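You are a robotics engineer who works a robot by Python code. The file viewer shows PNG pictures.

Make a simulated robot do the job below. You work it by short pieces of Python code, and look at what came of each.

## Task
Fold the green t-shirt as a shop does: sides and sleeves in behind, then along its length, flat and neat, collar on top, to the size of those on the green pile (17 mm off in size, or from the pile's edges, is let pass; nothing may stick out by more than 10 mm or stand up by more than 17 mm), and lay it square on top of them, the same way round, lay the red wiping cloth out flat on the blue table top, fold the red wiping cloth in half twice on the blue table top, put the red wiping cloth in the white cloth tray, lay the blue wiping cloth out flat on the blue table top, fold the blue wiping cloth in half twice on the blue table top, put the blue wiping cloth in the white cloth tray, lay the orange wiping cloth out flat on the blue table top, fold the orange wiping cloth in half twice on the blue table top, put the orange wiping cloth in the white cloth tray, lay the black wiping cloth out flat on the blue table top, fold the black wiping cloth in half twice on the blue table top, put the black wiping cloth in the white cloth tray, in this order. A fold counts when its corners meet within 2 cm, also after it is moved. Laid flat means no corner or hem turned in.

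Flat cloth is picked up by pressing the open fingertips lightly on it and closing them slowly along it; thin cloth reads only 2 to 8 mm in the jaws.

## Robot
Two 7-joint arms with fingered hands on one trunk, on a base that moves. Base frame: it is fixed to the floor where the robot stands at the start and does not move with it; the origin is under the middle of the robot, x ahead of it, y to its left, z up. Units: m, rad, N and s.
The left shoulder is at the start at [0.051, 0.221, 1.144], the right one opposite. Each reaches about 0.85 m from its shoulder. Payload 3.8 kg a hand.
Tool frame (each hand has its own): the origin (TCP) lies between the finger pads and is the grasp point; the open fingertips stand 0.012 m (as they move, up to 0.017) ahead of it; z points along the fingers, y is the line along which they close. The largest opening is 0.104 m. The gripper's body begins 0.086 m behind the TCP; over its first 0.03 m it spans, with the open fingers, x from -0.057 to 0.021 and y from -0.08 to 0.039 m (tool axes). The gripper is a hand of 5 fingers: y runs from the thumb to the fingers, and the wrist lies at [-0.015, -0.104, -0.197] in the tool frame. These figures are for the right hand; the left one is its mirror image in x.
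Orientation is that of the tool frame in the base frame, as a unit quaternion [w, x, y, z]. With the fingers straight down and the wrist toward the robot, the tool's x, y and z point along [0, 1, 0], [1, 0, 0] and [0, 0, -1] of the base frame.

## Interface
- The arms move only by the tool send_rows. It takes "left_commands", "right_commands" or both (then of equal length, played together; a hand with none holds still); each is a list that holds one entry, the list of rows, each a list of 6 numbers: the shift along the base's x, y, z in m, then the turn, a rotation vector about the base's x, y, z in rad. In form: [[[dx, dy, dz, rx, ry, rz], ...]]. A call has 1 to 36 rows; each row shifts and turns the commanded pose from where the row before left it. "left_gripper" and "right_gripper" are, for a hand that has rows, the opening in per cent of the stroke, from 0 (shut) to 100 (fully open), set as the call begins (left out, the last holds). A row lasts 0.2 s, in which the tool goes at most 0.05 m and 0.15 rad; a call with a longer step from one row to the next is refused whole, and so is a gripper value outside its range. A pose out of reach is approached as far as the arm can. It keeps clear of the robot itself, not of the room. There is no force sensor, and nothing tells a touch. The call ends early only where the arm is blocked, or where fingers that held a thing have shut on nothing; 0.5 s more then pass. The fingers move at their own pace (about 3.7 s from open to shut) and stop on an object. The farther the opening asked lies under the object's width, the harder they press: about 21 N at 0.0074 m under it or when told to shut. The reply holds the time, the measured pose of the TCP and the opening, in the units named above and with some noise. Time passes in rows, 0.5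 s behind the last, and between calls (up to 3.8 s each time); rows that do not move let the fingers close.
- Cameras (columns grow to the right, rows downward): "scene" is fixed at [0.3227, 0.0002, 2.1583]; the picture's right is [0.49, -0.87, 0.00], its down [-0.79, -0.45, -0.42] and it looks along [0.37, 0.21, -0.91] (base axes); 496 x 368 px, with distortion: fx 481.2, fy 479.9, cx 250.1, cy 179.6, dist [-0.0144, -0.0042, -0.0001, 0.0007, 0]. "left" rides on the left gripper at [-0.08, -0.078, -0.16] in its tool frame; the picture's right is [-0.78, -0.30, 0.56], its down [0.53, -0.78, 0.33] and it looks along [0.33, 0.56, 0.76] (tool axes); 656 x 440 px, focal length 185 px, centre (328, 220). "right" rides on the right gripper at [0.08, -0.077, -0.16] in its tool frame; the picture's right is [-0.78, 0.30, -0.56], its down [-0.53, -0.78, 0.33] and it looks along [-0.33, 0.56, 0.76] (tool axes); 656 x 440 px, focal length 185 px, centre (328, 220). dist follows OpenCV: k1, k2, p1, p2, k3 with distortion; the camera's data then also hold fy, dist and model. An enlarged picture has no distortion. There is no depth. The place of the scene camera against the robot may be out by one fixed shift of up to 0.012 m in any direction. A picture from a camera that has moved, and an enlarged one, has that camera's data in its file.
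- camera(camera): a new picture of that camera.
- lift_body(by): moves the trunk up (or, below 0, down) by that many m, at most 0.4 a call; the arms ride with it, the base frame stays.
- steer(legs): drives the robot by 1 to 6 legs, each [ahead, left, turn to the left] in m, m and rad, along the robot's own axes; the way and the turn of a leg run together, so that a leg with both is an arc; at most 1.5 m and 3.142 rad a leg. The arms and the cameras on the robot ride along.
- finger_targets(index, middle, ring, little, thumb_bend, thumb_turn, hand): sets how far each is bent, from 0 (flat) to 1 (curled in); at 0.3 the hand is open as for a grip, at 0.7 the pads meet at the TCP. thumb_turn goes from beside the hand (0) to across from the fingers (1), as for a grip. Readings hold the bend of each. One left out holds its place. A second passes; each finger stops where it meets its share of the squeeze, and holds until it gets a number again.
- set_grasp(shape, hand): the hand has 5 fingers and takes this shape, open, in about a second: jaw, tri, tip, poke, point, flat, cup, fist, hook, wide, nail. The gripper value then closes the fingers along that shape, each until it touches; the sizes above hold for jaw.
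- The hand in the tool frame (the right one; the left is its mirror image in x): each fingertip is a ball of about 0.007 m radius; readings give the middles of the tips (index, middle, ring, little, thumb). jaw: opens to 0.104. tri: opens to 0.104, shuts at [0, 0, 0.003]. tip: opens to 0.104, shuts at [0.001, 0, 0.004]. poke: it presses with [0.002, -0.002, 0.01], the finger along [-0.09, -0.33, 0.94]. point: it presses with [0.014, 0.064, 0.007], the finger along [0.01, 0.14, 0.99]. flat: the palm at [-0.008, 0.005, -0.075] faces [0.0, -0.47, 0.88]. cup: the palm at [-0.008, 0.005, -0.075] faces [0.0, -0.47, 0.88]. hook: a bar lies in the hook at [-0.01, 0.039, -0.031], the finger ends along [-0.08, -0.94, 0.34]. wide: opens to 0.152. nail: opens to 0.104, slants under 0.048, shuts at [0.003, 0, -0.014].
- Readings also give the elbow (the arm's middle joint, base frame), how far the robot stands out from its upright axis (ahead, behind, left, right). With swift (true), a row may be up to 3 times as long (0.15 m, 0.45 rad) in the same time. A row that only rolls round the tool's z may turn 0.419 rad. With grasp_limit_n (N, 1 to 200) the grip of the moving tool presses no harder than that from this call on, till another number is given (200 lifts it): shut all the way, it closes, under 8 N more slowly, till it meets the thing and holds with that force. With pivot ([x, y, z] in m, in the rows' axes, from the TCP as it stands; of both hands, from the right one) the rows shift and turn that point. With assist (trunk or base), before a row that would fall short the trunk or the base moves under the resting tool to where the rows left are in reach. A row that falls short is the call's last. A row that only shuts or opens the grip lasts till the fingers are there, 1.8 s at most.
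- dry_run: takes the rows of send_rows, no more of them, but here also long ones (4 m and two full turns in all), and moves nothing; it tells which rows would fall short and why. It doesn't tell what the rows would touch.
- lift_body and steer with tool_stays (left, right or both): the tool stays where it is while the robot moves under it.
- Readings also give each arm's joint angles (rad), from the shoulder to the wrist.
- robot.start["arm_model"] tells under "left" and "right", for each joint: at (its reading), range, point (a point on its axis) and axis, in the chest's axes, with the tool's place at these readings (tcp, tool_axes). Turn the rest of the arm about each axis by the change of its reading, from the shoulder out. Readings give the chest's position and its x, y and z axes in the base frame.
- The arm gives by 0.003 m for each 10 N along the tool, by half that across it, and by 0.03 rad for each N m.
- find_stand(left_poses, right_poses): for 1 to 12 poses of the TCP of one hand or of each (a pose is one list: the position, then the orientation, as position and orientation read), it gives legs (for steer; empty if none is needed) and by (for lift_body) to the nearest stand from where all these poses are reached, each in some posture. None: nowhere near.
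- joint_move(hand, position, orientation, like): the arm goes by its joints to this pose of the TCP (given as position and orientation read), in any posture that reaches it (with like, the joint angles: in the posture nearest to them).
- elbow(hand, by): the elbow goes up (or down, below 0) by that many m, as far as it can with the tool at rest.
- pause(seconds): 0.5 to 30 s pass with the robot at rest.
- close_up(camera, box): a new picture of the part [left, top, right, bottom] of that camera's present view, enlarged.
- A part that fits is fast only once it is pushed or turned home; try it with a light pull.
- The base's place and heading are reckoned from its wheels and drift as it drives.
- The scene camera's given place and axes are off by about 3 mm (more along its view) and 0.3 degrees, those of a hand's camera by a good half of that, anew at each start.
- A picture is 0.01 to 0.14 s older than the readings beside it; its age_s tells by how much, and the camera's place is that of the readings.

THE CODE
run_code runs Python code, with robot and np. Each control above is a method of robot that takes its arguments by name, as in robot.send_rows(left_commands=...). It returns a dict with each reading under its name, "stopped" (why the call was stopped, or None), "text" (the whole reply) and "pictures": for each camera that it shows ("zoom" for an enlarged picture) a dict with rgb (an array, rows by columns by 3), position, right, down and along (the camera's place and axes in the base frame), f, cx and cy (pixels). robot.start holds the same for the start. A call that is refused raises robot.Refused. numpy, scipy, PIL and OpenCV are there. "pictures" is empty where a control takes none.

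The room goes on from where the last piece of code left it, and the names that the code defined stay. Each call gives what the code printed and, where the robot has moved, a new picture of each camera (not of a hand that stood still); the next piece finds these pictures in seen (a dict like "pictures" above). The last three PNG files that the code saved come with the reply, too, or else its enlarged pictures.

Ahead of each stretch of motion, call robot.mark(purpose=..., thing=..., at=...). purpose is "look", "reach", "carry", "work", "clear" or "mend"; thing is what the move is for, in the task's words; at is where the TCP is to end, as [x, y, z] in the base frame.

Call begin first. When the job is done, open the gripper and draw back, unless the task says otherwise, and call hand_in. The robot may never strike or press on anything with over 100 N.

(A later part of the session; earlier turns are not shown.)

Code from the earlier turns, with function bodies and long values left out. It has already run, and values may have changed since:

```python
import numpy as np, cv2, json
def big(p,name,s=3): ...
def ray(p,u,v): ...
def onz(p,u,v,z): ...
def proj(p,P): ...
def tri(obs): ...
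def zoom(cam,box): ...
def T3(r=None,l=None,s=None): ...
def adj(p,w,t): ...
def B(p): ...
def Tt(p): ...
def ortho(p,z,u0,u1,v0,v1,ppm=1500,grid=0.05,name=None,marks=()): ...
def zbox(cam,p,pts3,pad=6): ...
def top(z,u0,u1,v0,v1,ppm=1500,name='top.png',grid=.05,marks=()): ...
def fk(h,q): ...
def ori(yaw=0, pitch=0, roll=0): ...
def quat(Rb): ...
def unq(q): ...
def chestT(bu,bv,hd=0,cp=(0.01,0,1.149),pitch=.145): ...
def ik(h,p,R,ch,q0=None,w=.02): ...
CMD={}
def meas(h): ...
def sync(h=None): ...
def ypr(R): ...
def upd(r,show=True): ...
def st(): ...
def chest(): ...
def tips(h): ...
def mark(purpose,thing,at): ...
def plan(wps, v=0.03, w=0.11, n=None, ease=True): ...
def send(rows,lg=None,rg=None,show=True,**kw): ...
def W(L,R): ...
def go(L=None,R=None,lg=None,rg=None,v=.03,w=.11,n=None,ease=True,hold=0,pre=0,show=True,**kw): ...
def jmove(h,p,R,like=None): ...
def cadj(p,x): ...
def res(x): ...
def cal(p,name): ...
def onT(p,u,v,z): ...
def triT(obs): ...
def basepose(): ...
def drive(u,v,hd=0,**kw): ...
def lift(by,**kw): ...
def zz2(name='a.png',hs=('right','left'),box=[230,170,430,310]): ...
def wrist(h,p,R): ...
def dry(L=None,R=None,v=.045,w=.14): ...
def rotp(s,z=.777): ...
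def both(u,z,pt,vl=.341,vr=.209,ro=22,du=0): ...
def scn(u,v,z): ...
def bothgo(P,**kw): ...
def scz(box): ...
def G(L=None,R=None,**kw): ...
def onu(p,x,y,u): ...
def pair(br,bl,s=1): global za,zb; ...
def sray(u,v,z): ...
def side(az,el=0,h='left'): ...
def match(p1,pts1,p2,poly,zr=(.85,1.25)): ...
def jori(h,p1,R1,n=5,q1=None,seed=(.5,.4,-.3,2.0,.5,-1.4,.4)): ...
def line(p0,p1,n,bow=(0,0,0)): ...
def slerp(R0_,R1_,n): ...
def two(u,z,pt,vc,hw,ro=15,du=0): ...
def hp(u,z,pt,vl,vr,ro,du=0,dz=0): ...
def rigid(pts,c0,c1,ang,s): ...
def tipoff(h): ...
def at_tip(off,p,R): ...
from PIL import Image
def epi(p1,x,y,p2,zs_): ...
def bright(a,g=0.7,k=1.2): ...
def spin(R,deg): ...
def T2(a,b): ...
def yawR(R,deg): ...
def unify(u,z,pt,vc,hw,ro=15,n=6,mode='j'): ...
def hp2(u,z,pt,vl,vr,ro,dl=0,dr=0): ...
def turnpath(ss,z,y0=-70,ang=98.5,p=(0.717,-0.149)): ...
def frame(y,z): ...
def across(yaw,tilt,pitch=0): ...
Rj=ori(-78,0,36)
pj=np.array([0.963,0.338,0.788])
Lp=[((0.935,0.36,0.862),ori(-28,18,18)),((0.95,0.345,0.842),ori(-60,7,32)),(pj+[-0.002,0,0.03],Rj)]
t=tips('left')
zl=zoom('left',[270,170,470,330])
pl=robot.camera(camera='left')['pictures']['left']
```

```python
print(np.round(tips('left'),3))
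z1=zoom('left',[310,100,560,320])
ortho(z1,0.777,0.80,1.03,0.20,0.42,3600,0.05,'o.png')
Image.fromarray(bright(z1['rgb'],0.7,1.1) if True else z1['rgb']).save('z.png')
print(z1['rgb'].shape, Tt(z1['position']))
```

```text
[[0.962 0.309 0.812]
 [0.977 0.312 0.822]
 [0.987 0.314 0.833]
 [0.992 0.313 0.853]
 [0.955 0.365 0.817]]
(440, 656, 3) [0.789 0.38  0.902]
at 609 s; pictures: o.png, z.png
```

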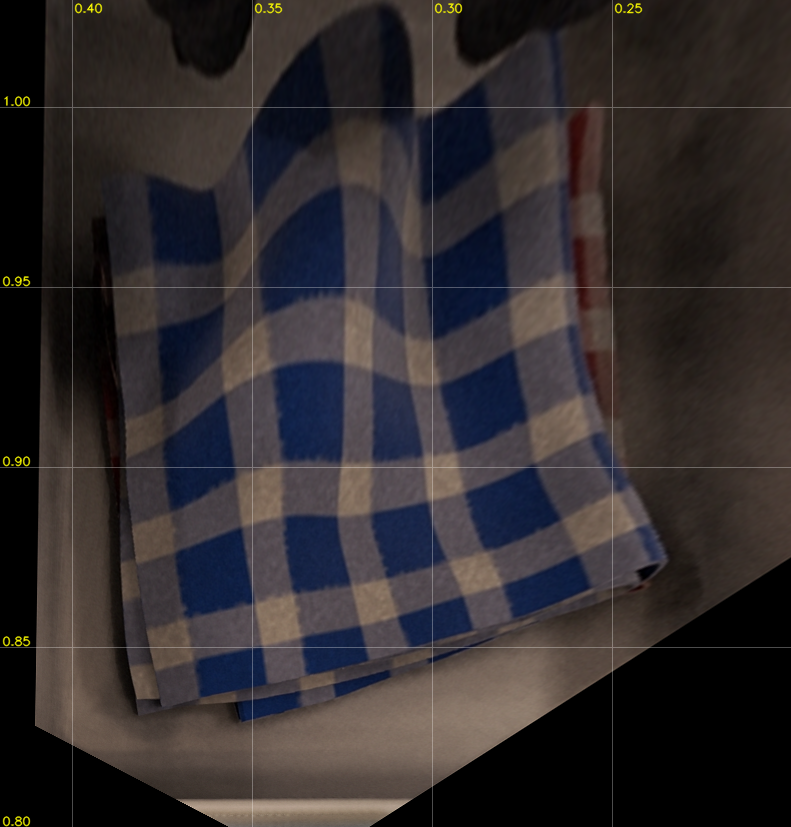

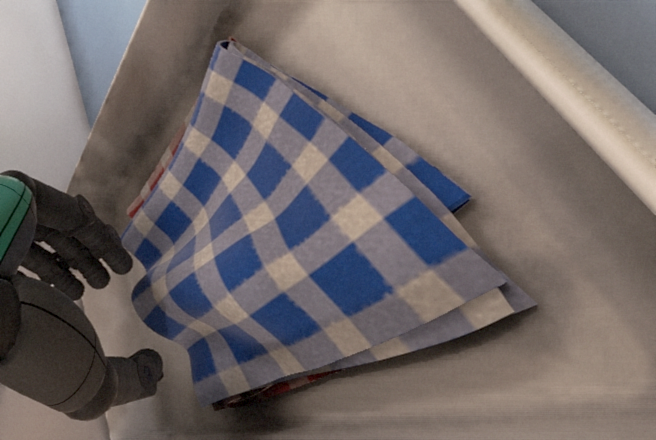

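```python
Rj=ori(-78,0,36)
pj=np.array([0.959,0.337,0.788])
print(wrist('left',pj,Rj))
mark('mend','blue wiping cloth',pj)
G(L=[(pj,Rj)],v=0.012)
go(L=[(pj+[0,0,0.001],Rj)],lg=0,n=8,ease=False,hold=1)
print(np.round(tips('left'),3))
z1=zoom('left',[300,100,550,320]);Image.fromarray(bright(z1['rgb'],0.7,1.1)).resize((1312,880),Image.LANCZOS).save('z.png')
```

```text
[0.836 0.417 0.956]
dry ok
l [0.958 0.336 0.789] [-78.    0.1  35.8] err [-1.3 -0.8  0.8] w 0.0417 elb [0.532 0.505 1.051] q [ 1.64  0.72 -1.75  1.09  2.14 -0.5  -1.58]
r [ 0.785 -0.117  0.865] [ 5.3 36.3 -0. ] err [-0.6 -0.7  0.2] w 0.0462 elb [ 0.324 -0.346  0.919] q [ 0.22  0.97 -0.28  2.26  0.03 -0.78  0.95]
l [0.958 0.337 0.789] [-78.    0.1  35.8] err [-0.7 -0.4  0.5] w 0.0 elb [0.531 0.504 1.051] q [ 1.64  0.72 -1.75  1.09  2.14 -0.5  -1.58]
r [ 0.785 -0.117  0.865] [ 5.2 36.4  0. ] err [-0.6 -0.7  0.3] w 0.0462 elb [ 0.324 -0.346  0.919] q [ 0.22  0.97 -0.28  2.26  0.03 -0.78  0.95]
[[0.958 0.331 0.782]
 [0.97  0.335 0.792]
 [0.98  0.341 0.805]
 [0.985 0.342 0.824]
 [0.958 0.348 0.786]]
at 614 s; pictures: scene, left, z.png
```

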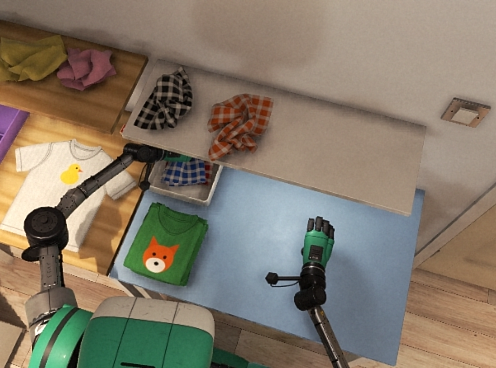

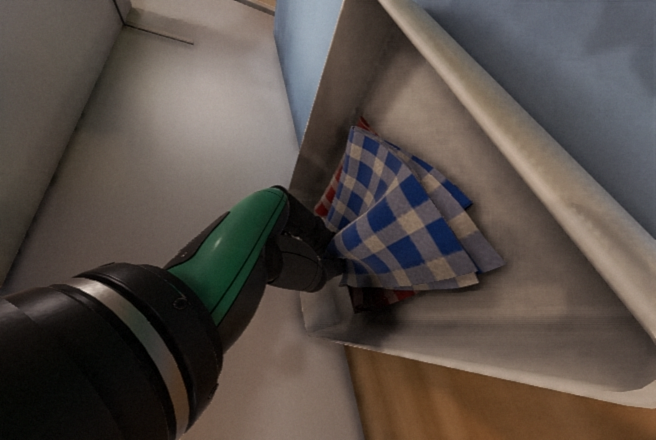

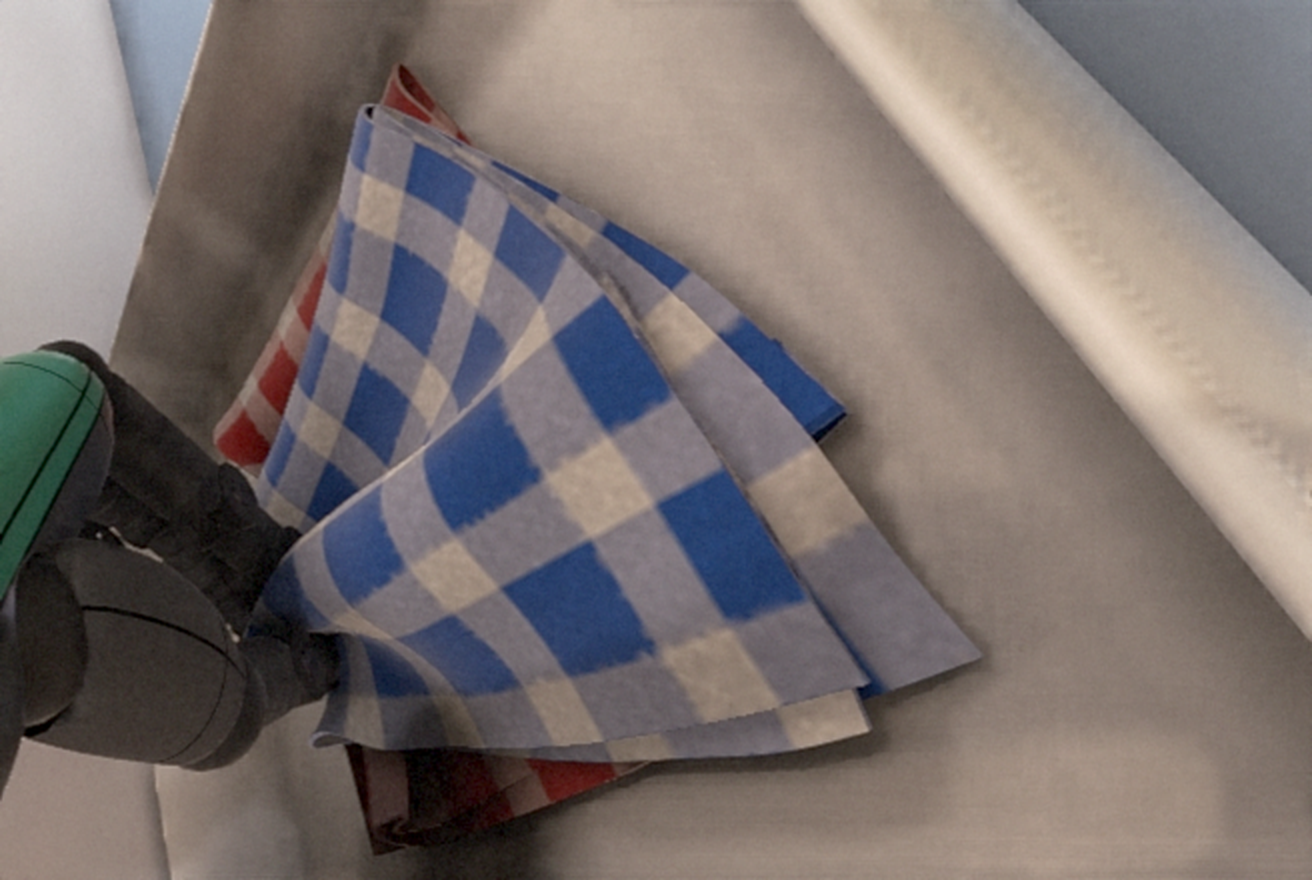

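```python
p1=pj+[-0.008,0,0.048]
print(wrist('left',p1,Rj))
mark('mend','blue wiping cloth',p1)
G(L=[(p1,Rj)],v=0.012)
z1=zoom('left',[300,90,560,330]);Image.fromarray(bright(z1['rgb'],0.7,1.1)).resize((1312,880),Image.LANCZOS).save('z.png')
zs=scz([135,135,235,215]) 
```

```text
[0.828 0.417 1.004]
dry ok
l [0.95  0.337 0.837] [-78.    0.1  35.8] err [-1.3 -0.5  0.5] w 0.0 elb [0.522 0.52  1.076] q [ 1.75  0.79 -1.78  1.21  2.06 -0.54 -1.44]
r [ 0.785 -0.117  0.865] [ 5.2 36.4  0. ] err [-0.6 -0.7  0.3] w 0.0462 elb [ 0.324 -0.346  0.919] q [ 0.22  0.97 -0.28  2.26  0.03 -0.78  0.95]
at 615 s; pictures: scene, left, z.png
```

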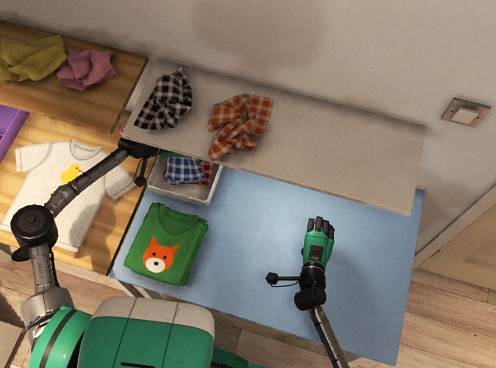

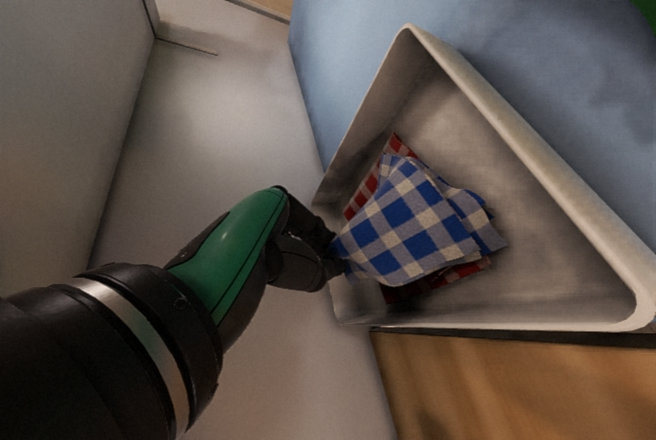

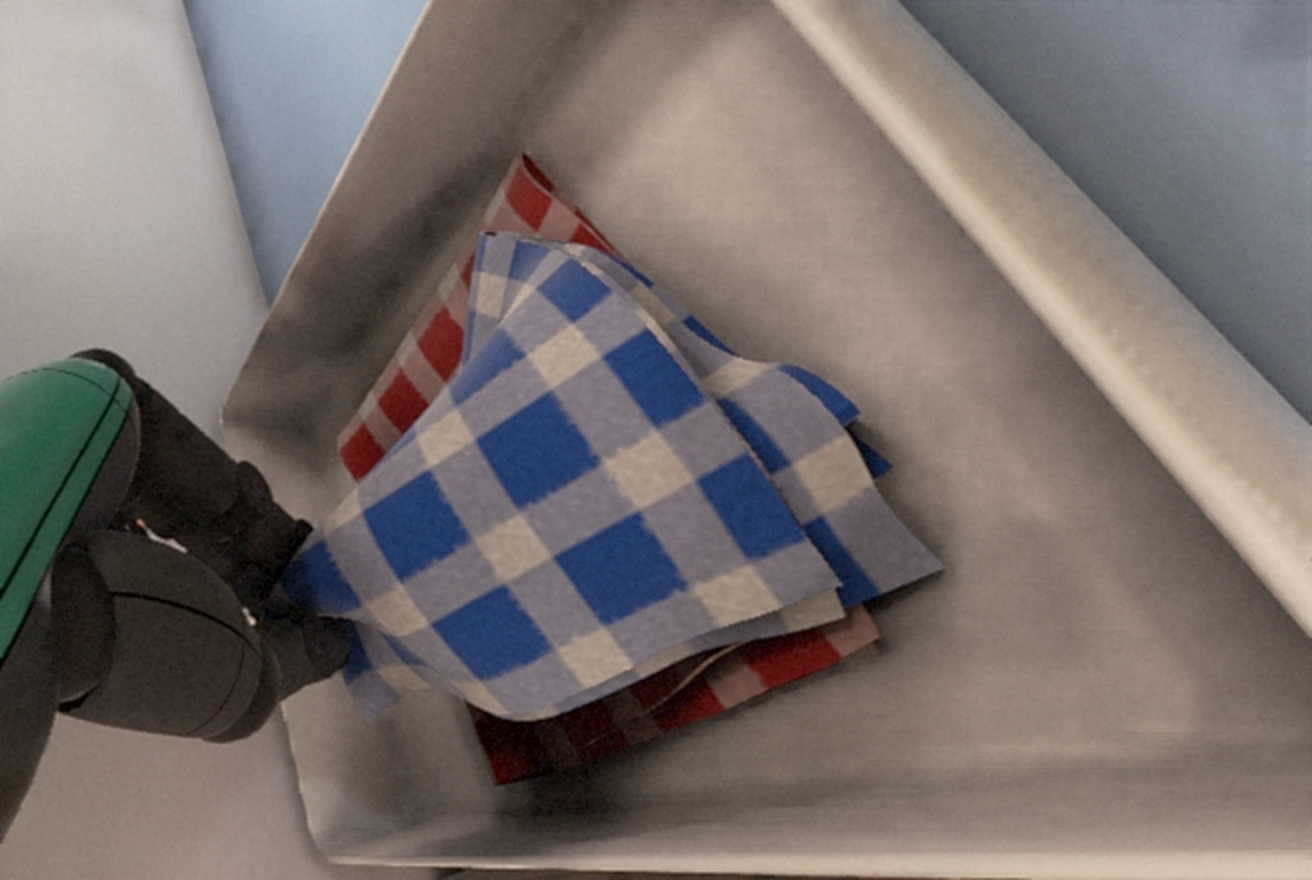

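```python
z2=zoom('left',[440,170,530,260]);Image.fromarray(bright(z2['rgb'],0.7,1.1)).resize((1312,880),Image.LANCZOS).save('z.png')
zs=zoom('scene',[150,140,230,200]);Image.fromarray(bright(zs['rgb'],0.8,1.0)).resize((zs['rgb'].shape[1]*2,zs['rgb'].shape[0]*2),Image.LANCZOS).save('s.png')
ortho(z1,0.77,0.80,1.03,0.20,0.42,3600,0.05,'o.png')
```

```text
at 615 s; pictures: z.png, s.png, o.png
```

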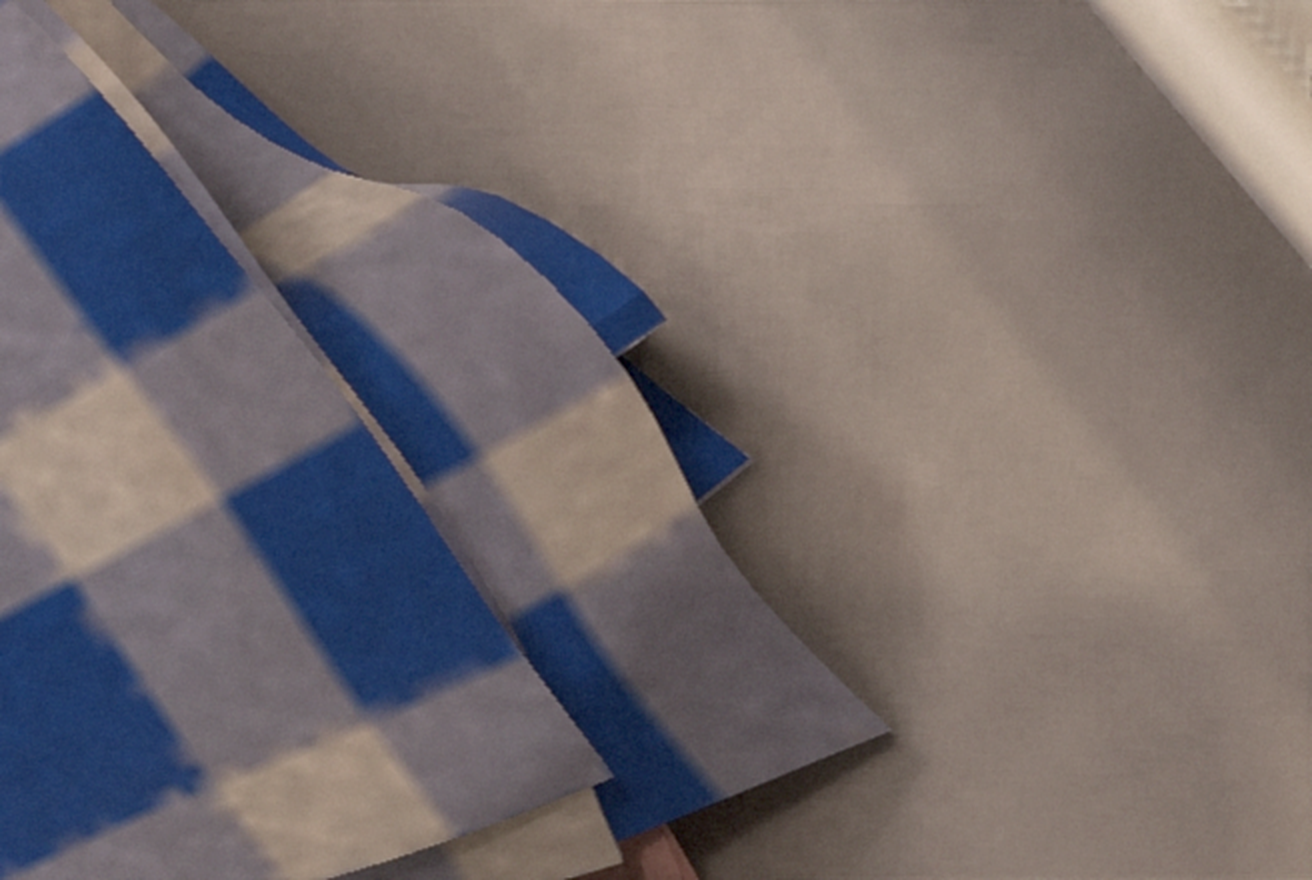

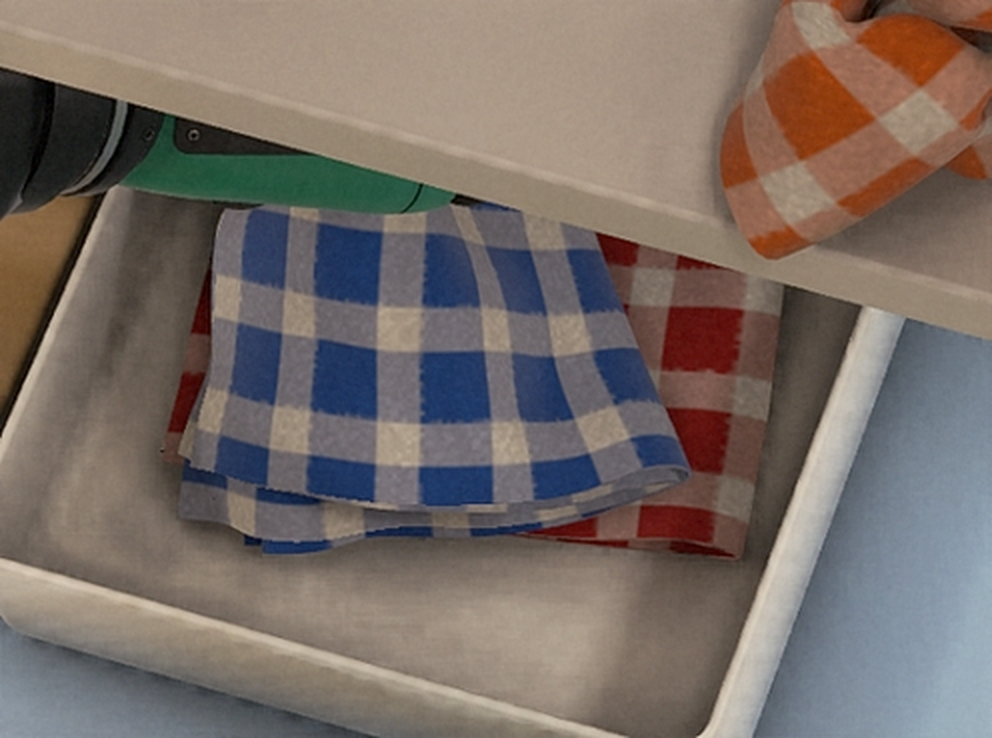

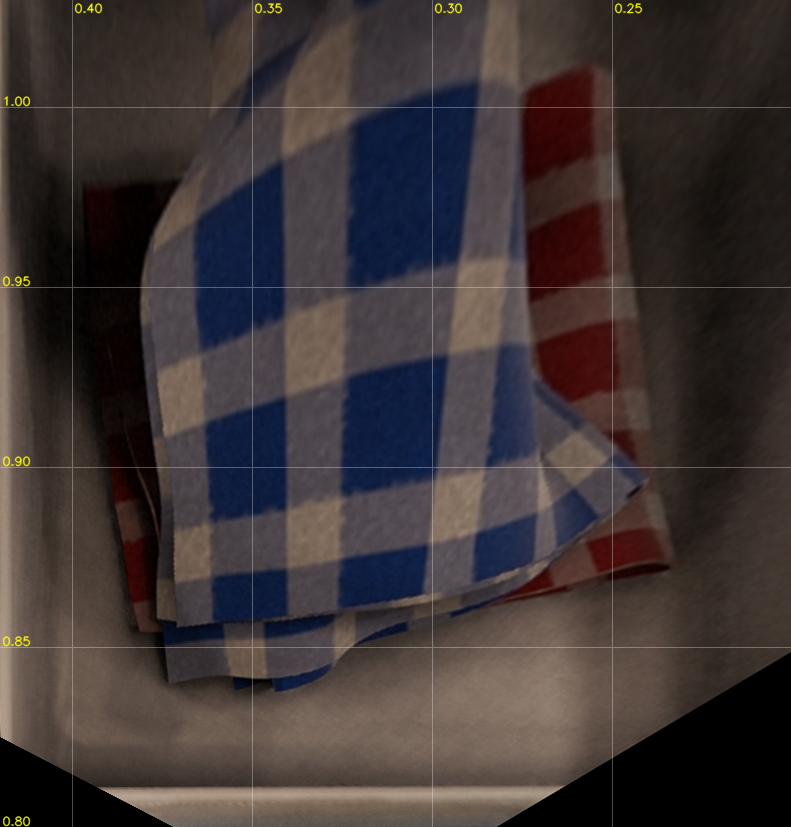

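```python
p2=p1+[0.0,-0.026,0.003]; Rk=ori(-71,0,36)
print(wrist('left',p2,Rk))
mark('mend','blue wiping cloth',p2)
G(L=[(p2,Rk)],v=0.008)
z1=zoom('left',[300,90,560,330]);Image.fromarray(bright(z1['rgb'],0.7,1.1)).resize((1312,880),Image.LANCZOS).save('z.png')
ortho(z1,0.77,0.80,1.03,0.20,0.42,3600,0.05,'o.png')
zs=zoom('scene',[150,140,230,200]);Image.fromarray(bright(zs['rgb'],0.8,1.0)).resize((zs['rgb'].shape[1]*2,zs['rgb'].shape[0]*2),Image.LANCZOS).save('s.png')
```

```text
[0.819 0.376 1.007]
dry ok
l [0.95  0.31  0.839] [-71.3  -0.   35.9] err [-0.8 -0.6  0.4] w 0.0 elb [0.532 0.507 1.105] q [ 1.9   0.73 -2.    1.29  1.88 -0.39 -1.03]
r [ 0.785 -0.117  0.865] [ 5.3 36.3 -0. ] err [-0.5 -0.7  0.3] w 0.0462 elb [ 0.324 -0.346  0.919] q [ 0.22  0.97 -0.28  2.26  0.03 -0.78  0.95]
at 616 s; pictures: scene, left, z.png, o.png, s.png
```

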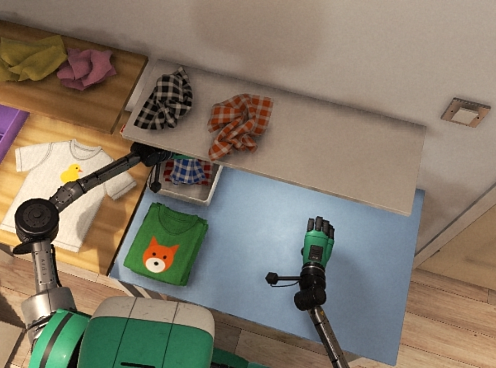

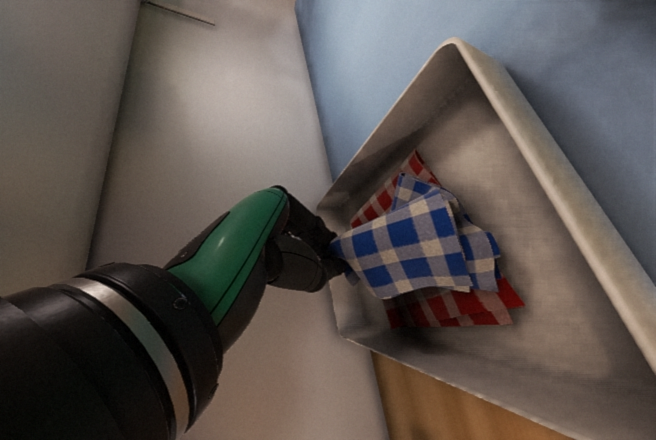

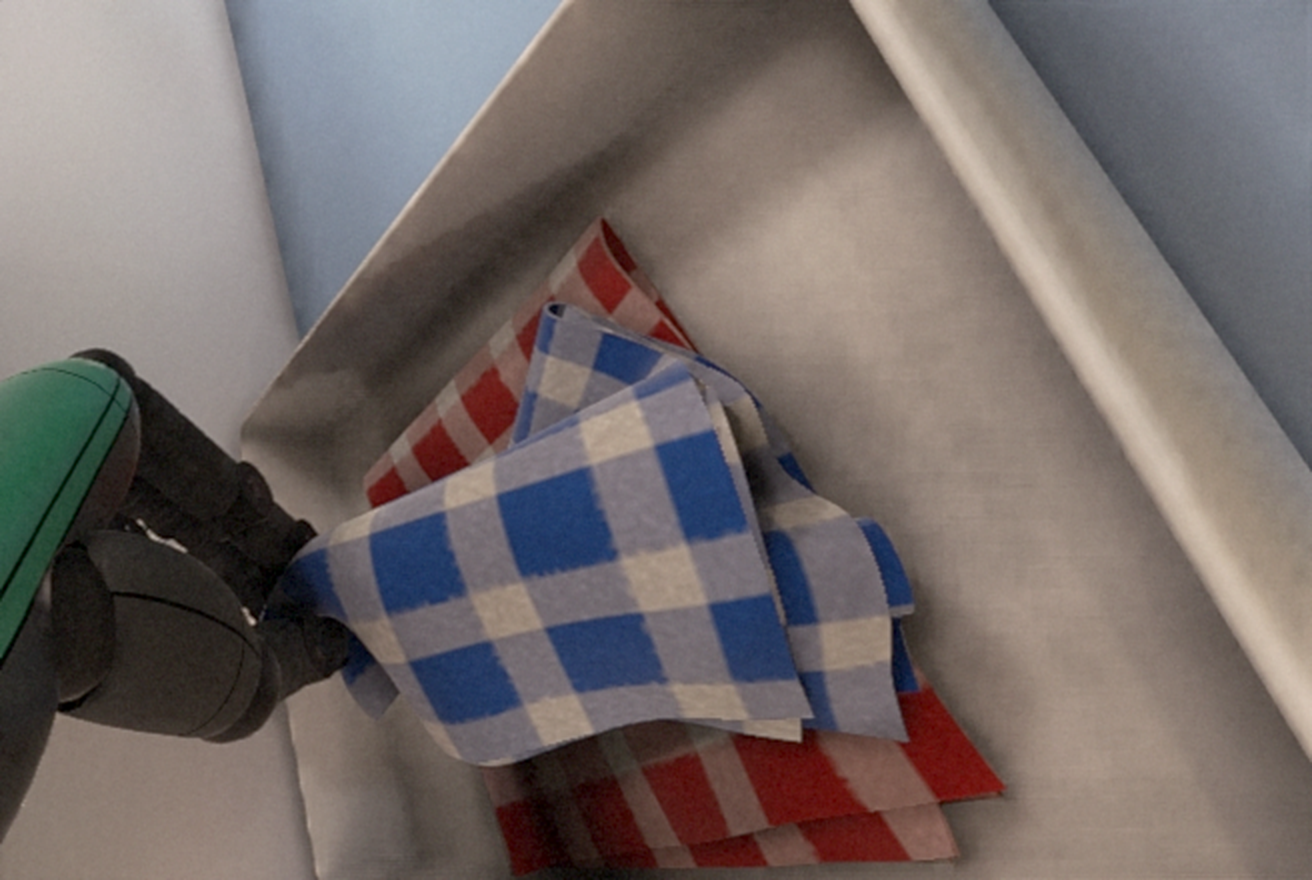

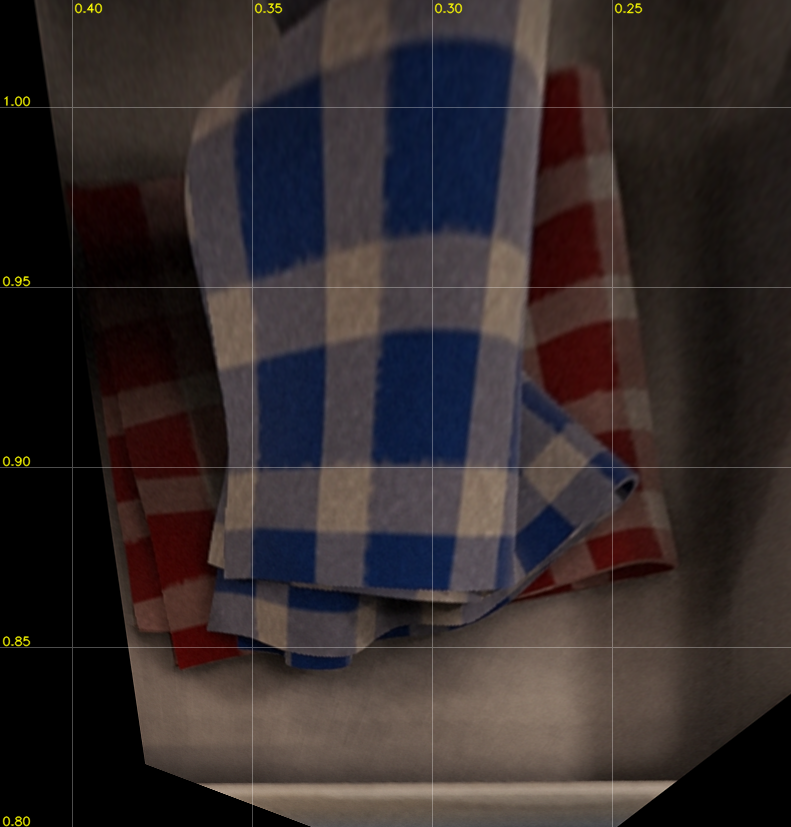

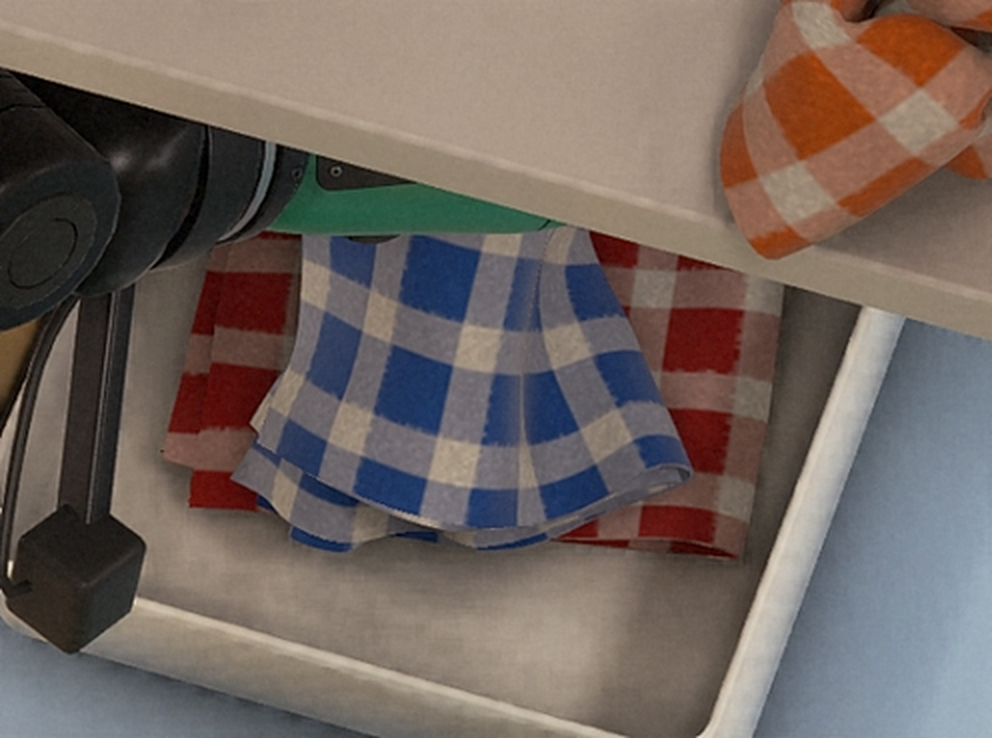

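```python
z2=zoom('left',[440,195,530,315]);Image.fromarray(bright(z2['rgb'],0.7,1.1)).resize((1312,880),Image.LANCZOS).save('z.png')
z3=zoom('left',[300,200,420,320]);Image.fromarray(bright(z3['rgb'],0.6,1.2)).resize((1312,880),Image.LANCZOS).save('z3.png')
pr=robot.camera(camera='right')['pictures']['right']
Image.fromarray(pr['rgb']).resize((1312,880),Image.LANCZOS).save('r.png')
```

```text
at 616 s; pictures: z.png, z3.png, r.png
```

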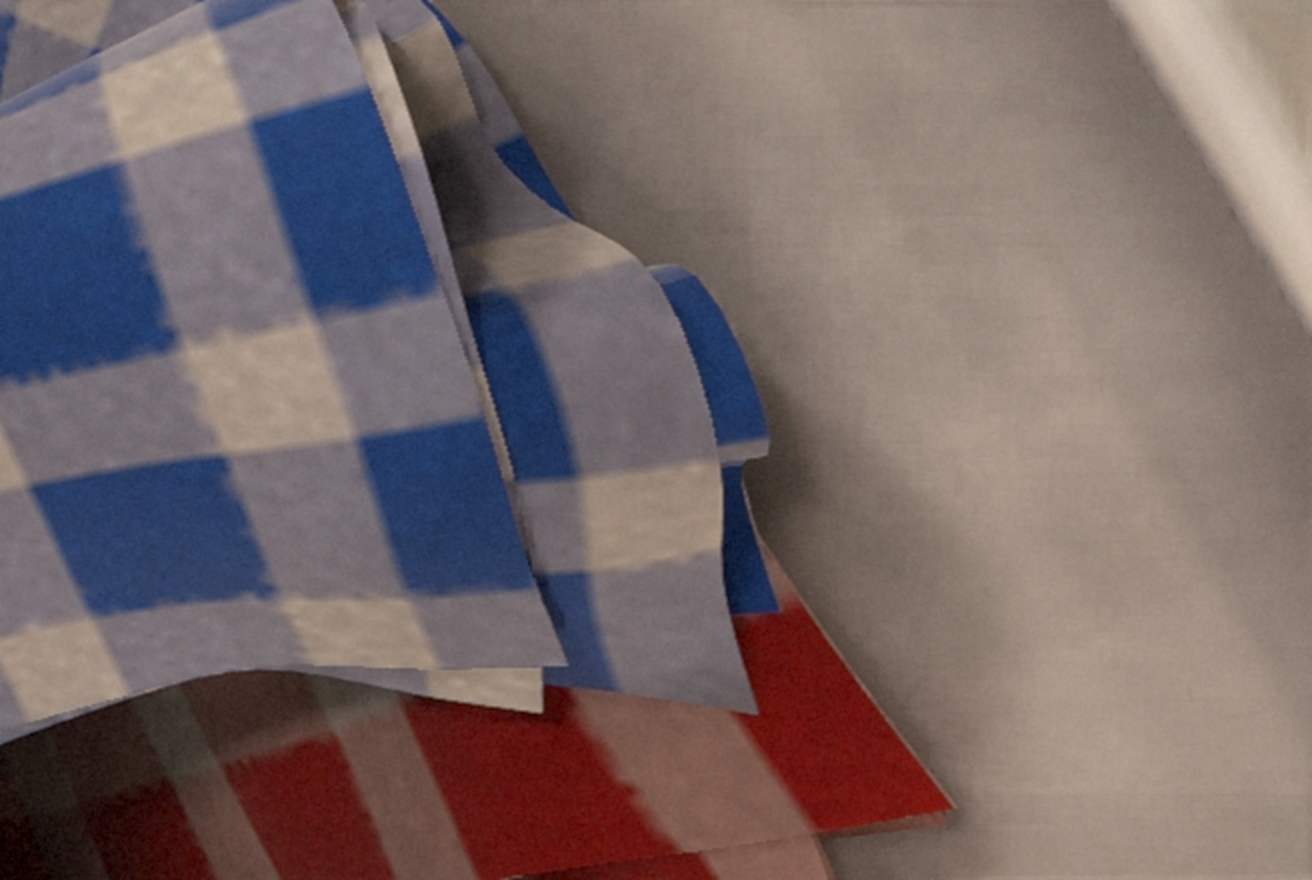

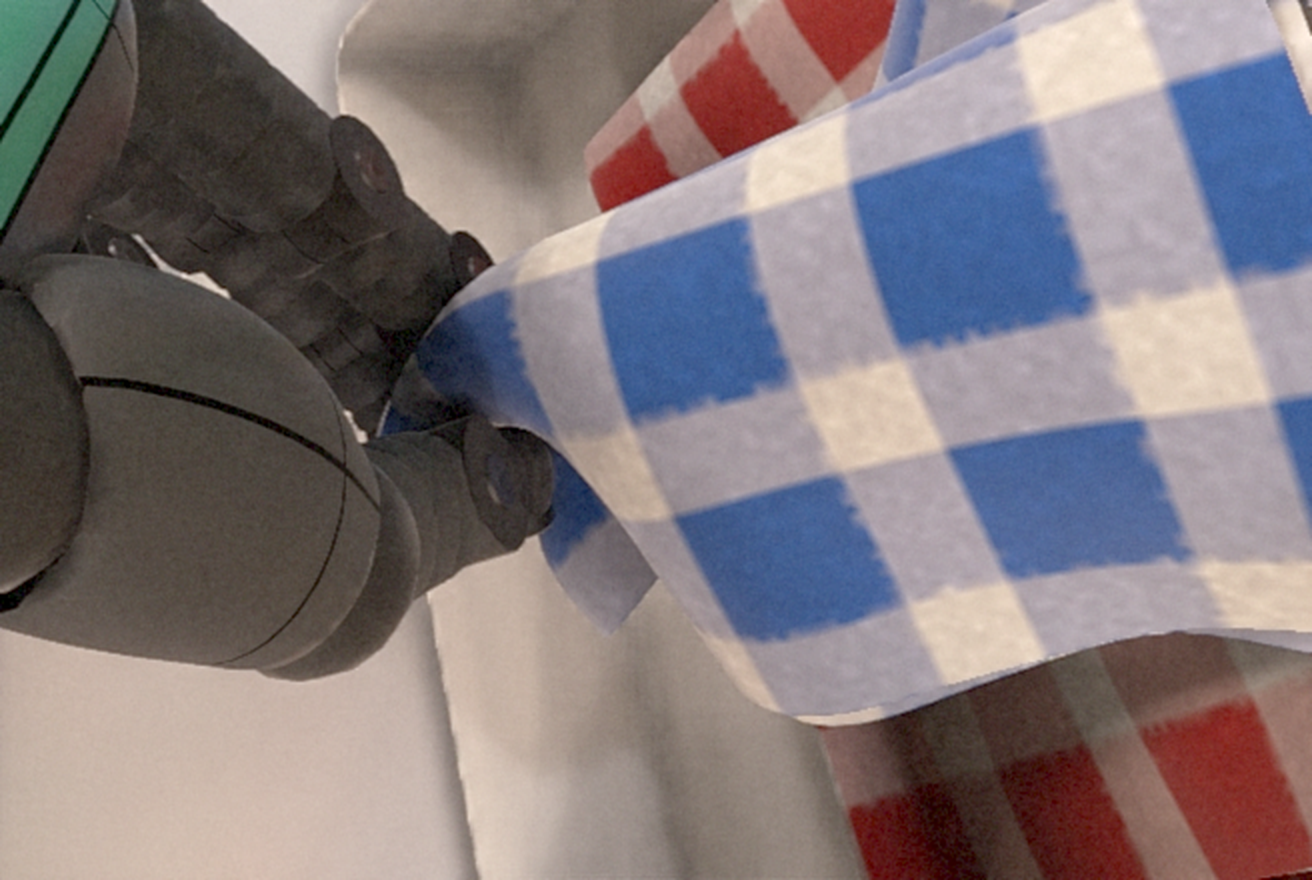

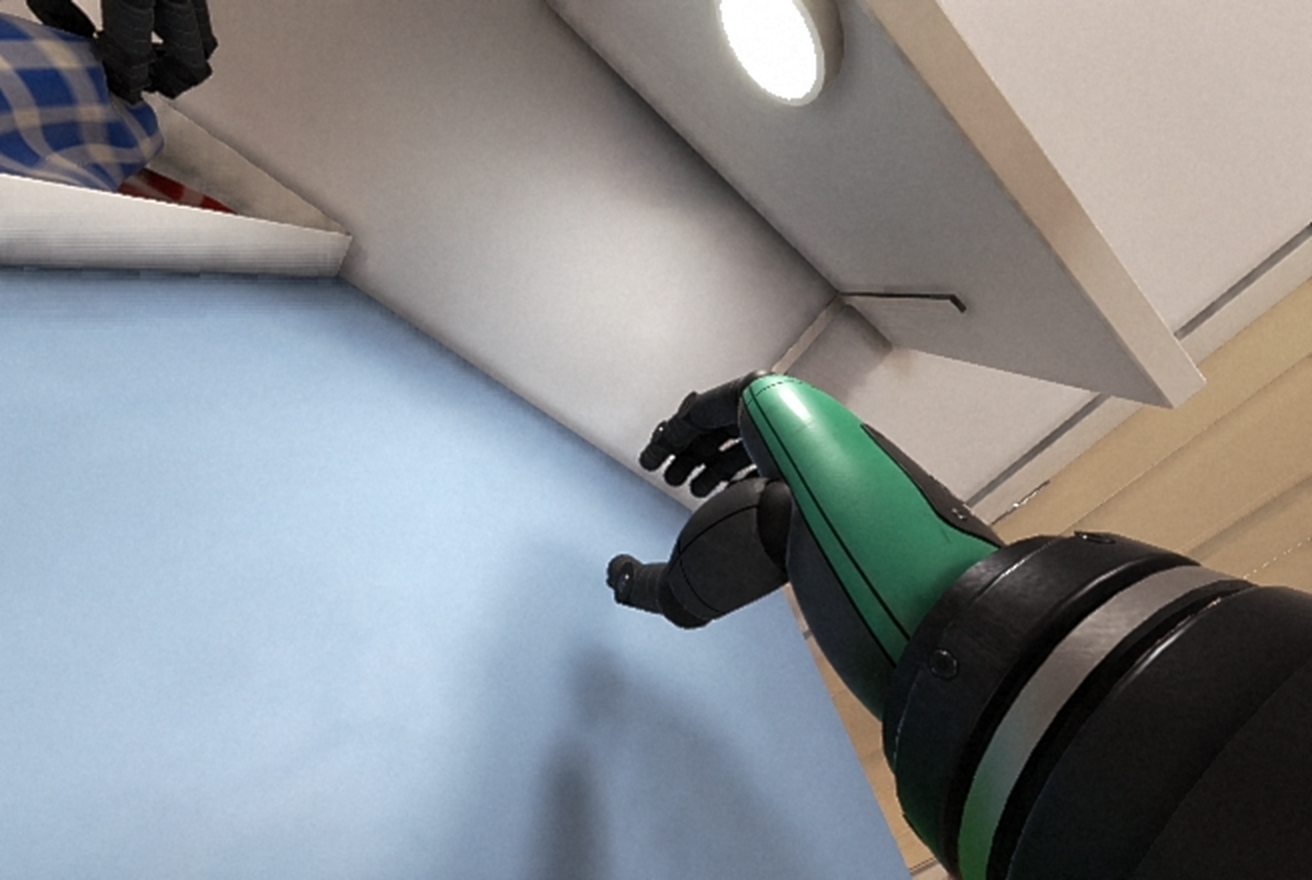

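```python
z4=zoom('right',[0,0,150,120]);Image.fromarray(bright(z4['rgb'],0.7,1.1)).resize((1312,880),Image.LANCZOS).save('z.png')
print(np.round(tips('left'),3))
```

```text
[[0.95  0.305 0.831]
 [0.962 0.31  0.842]
 [0.971 0.317 0.855]
 [0.976 0.319 0.874]
 [0.948 0.322 0.836]]
at 616 s; pictures: z.png
```

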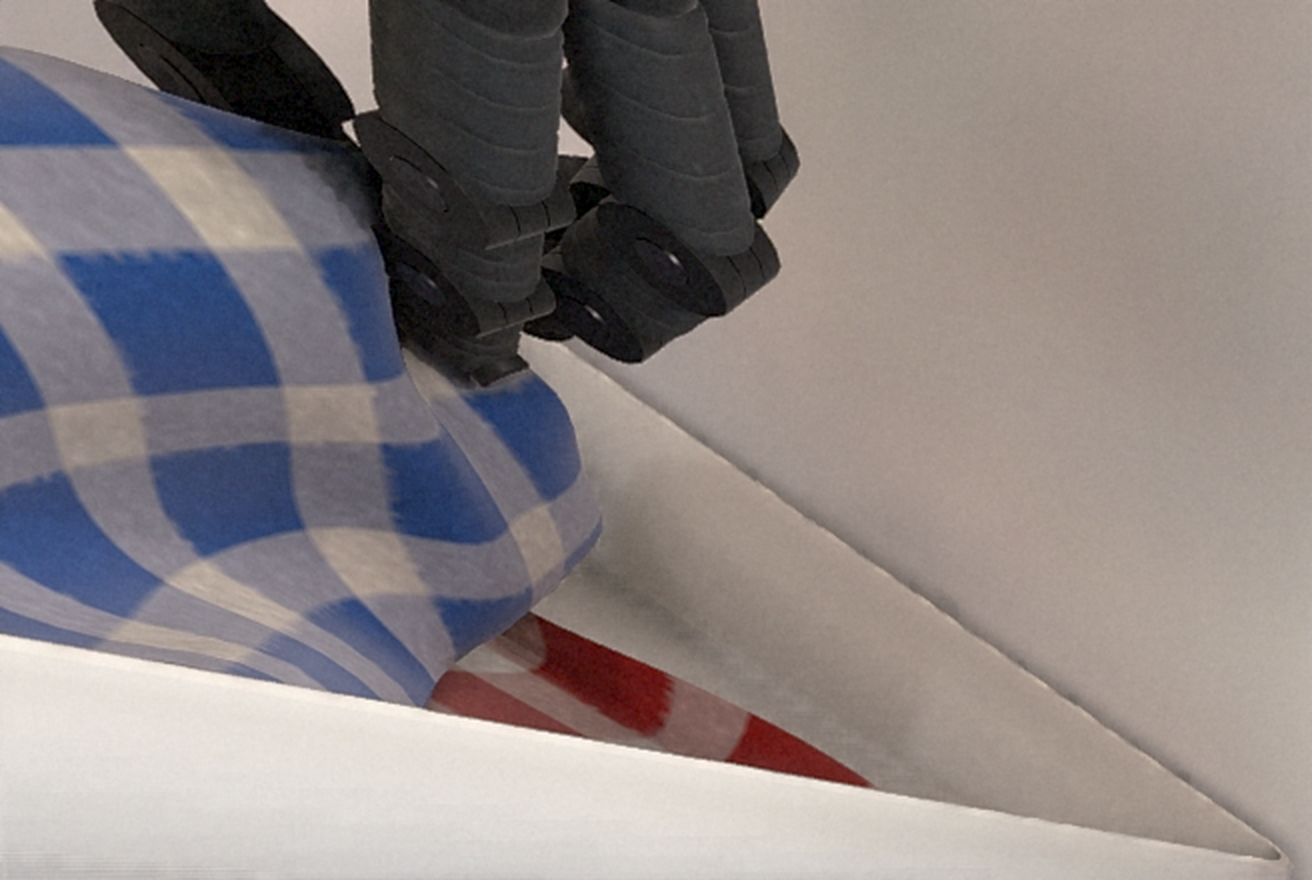

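```python
P=[((0.962,0.304,0.830),ori(-73,0,36)),((0.972,0.306,0.812),ori(-77,0,36)),((0.977,0.311,0.794),ori(-81,0,36))]
mark('mend','blue wiping cloth',P[-1][0])
G(L=P,v=0.010)
z1=zoom('left',[300,90,560,330]);Image.fromarray(bright(z1['rgb'],0.7,1.1)).resize((1312,880),Image.LANCZOS).save('z.png')
ortho(z1,0.772,0.80,1.03,0.20,0.42,3600,0.05,'o.png')
zs=zoom('scene',[150,140,230,200]);Image.fromarray(bright(zs['rgb'],0.8,1.0)).resize((zs['rgb'].shape[1]*2,zs['rgb'].shape[0]*2),Image.LANCZOS).save('s.png')
```

```text
dry ok
l [0.976 0.309 0.797] [-80.9   0.3  36. ] err [-1.1 -1.9  2.6] w 0.0 elb [0.547 0.477 1.042] q [ 1.6   0.61 -1.66  0.95  2.15 -0.58 -1.65]
r [ 0.784 -0.117  0.865] [ 5.2 36.4  0. ] err [-0.9 -0.9  0.5] w 0.0462 elb [ 0.324 -0.346  0.919] q [ 0.22  0.97 -0.28  2.26  0.03 -0.78  0.95]
at 618 s; pictures: scene, left, z.png, o.png, s.png
```

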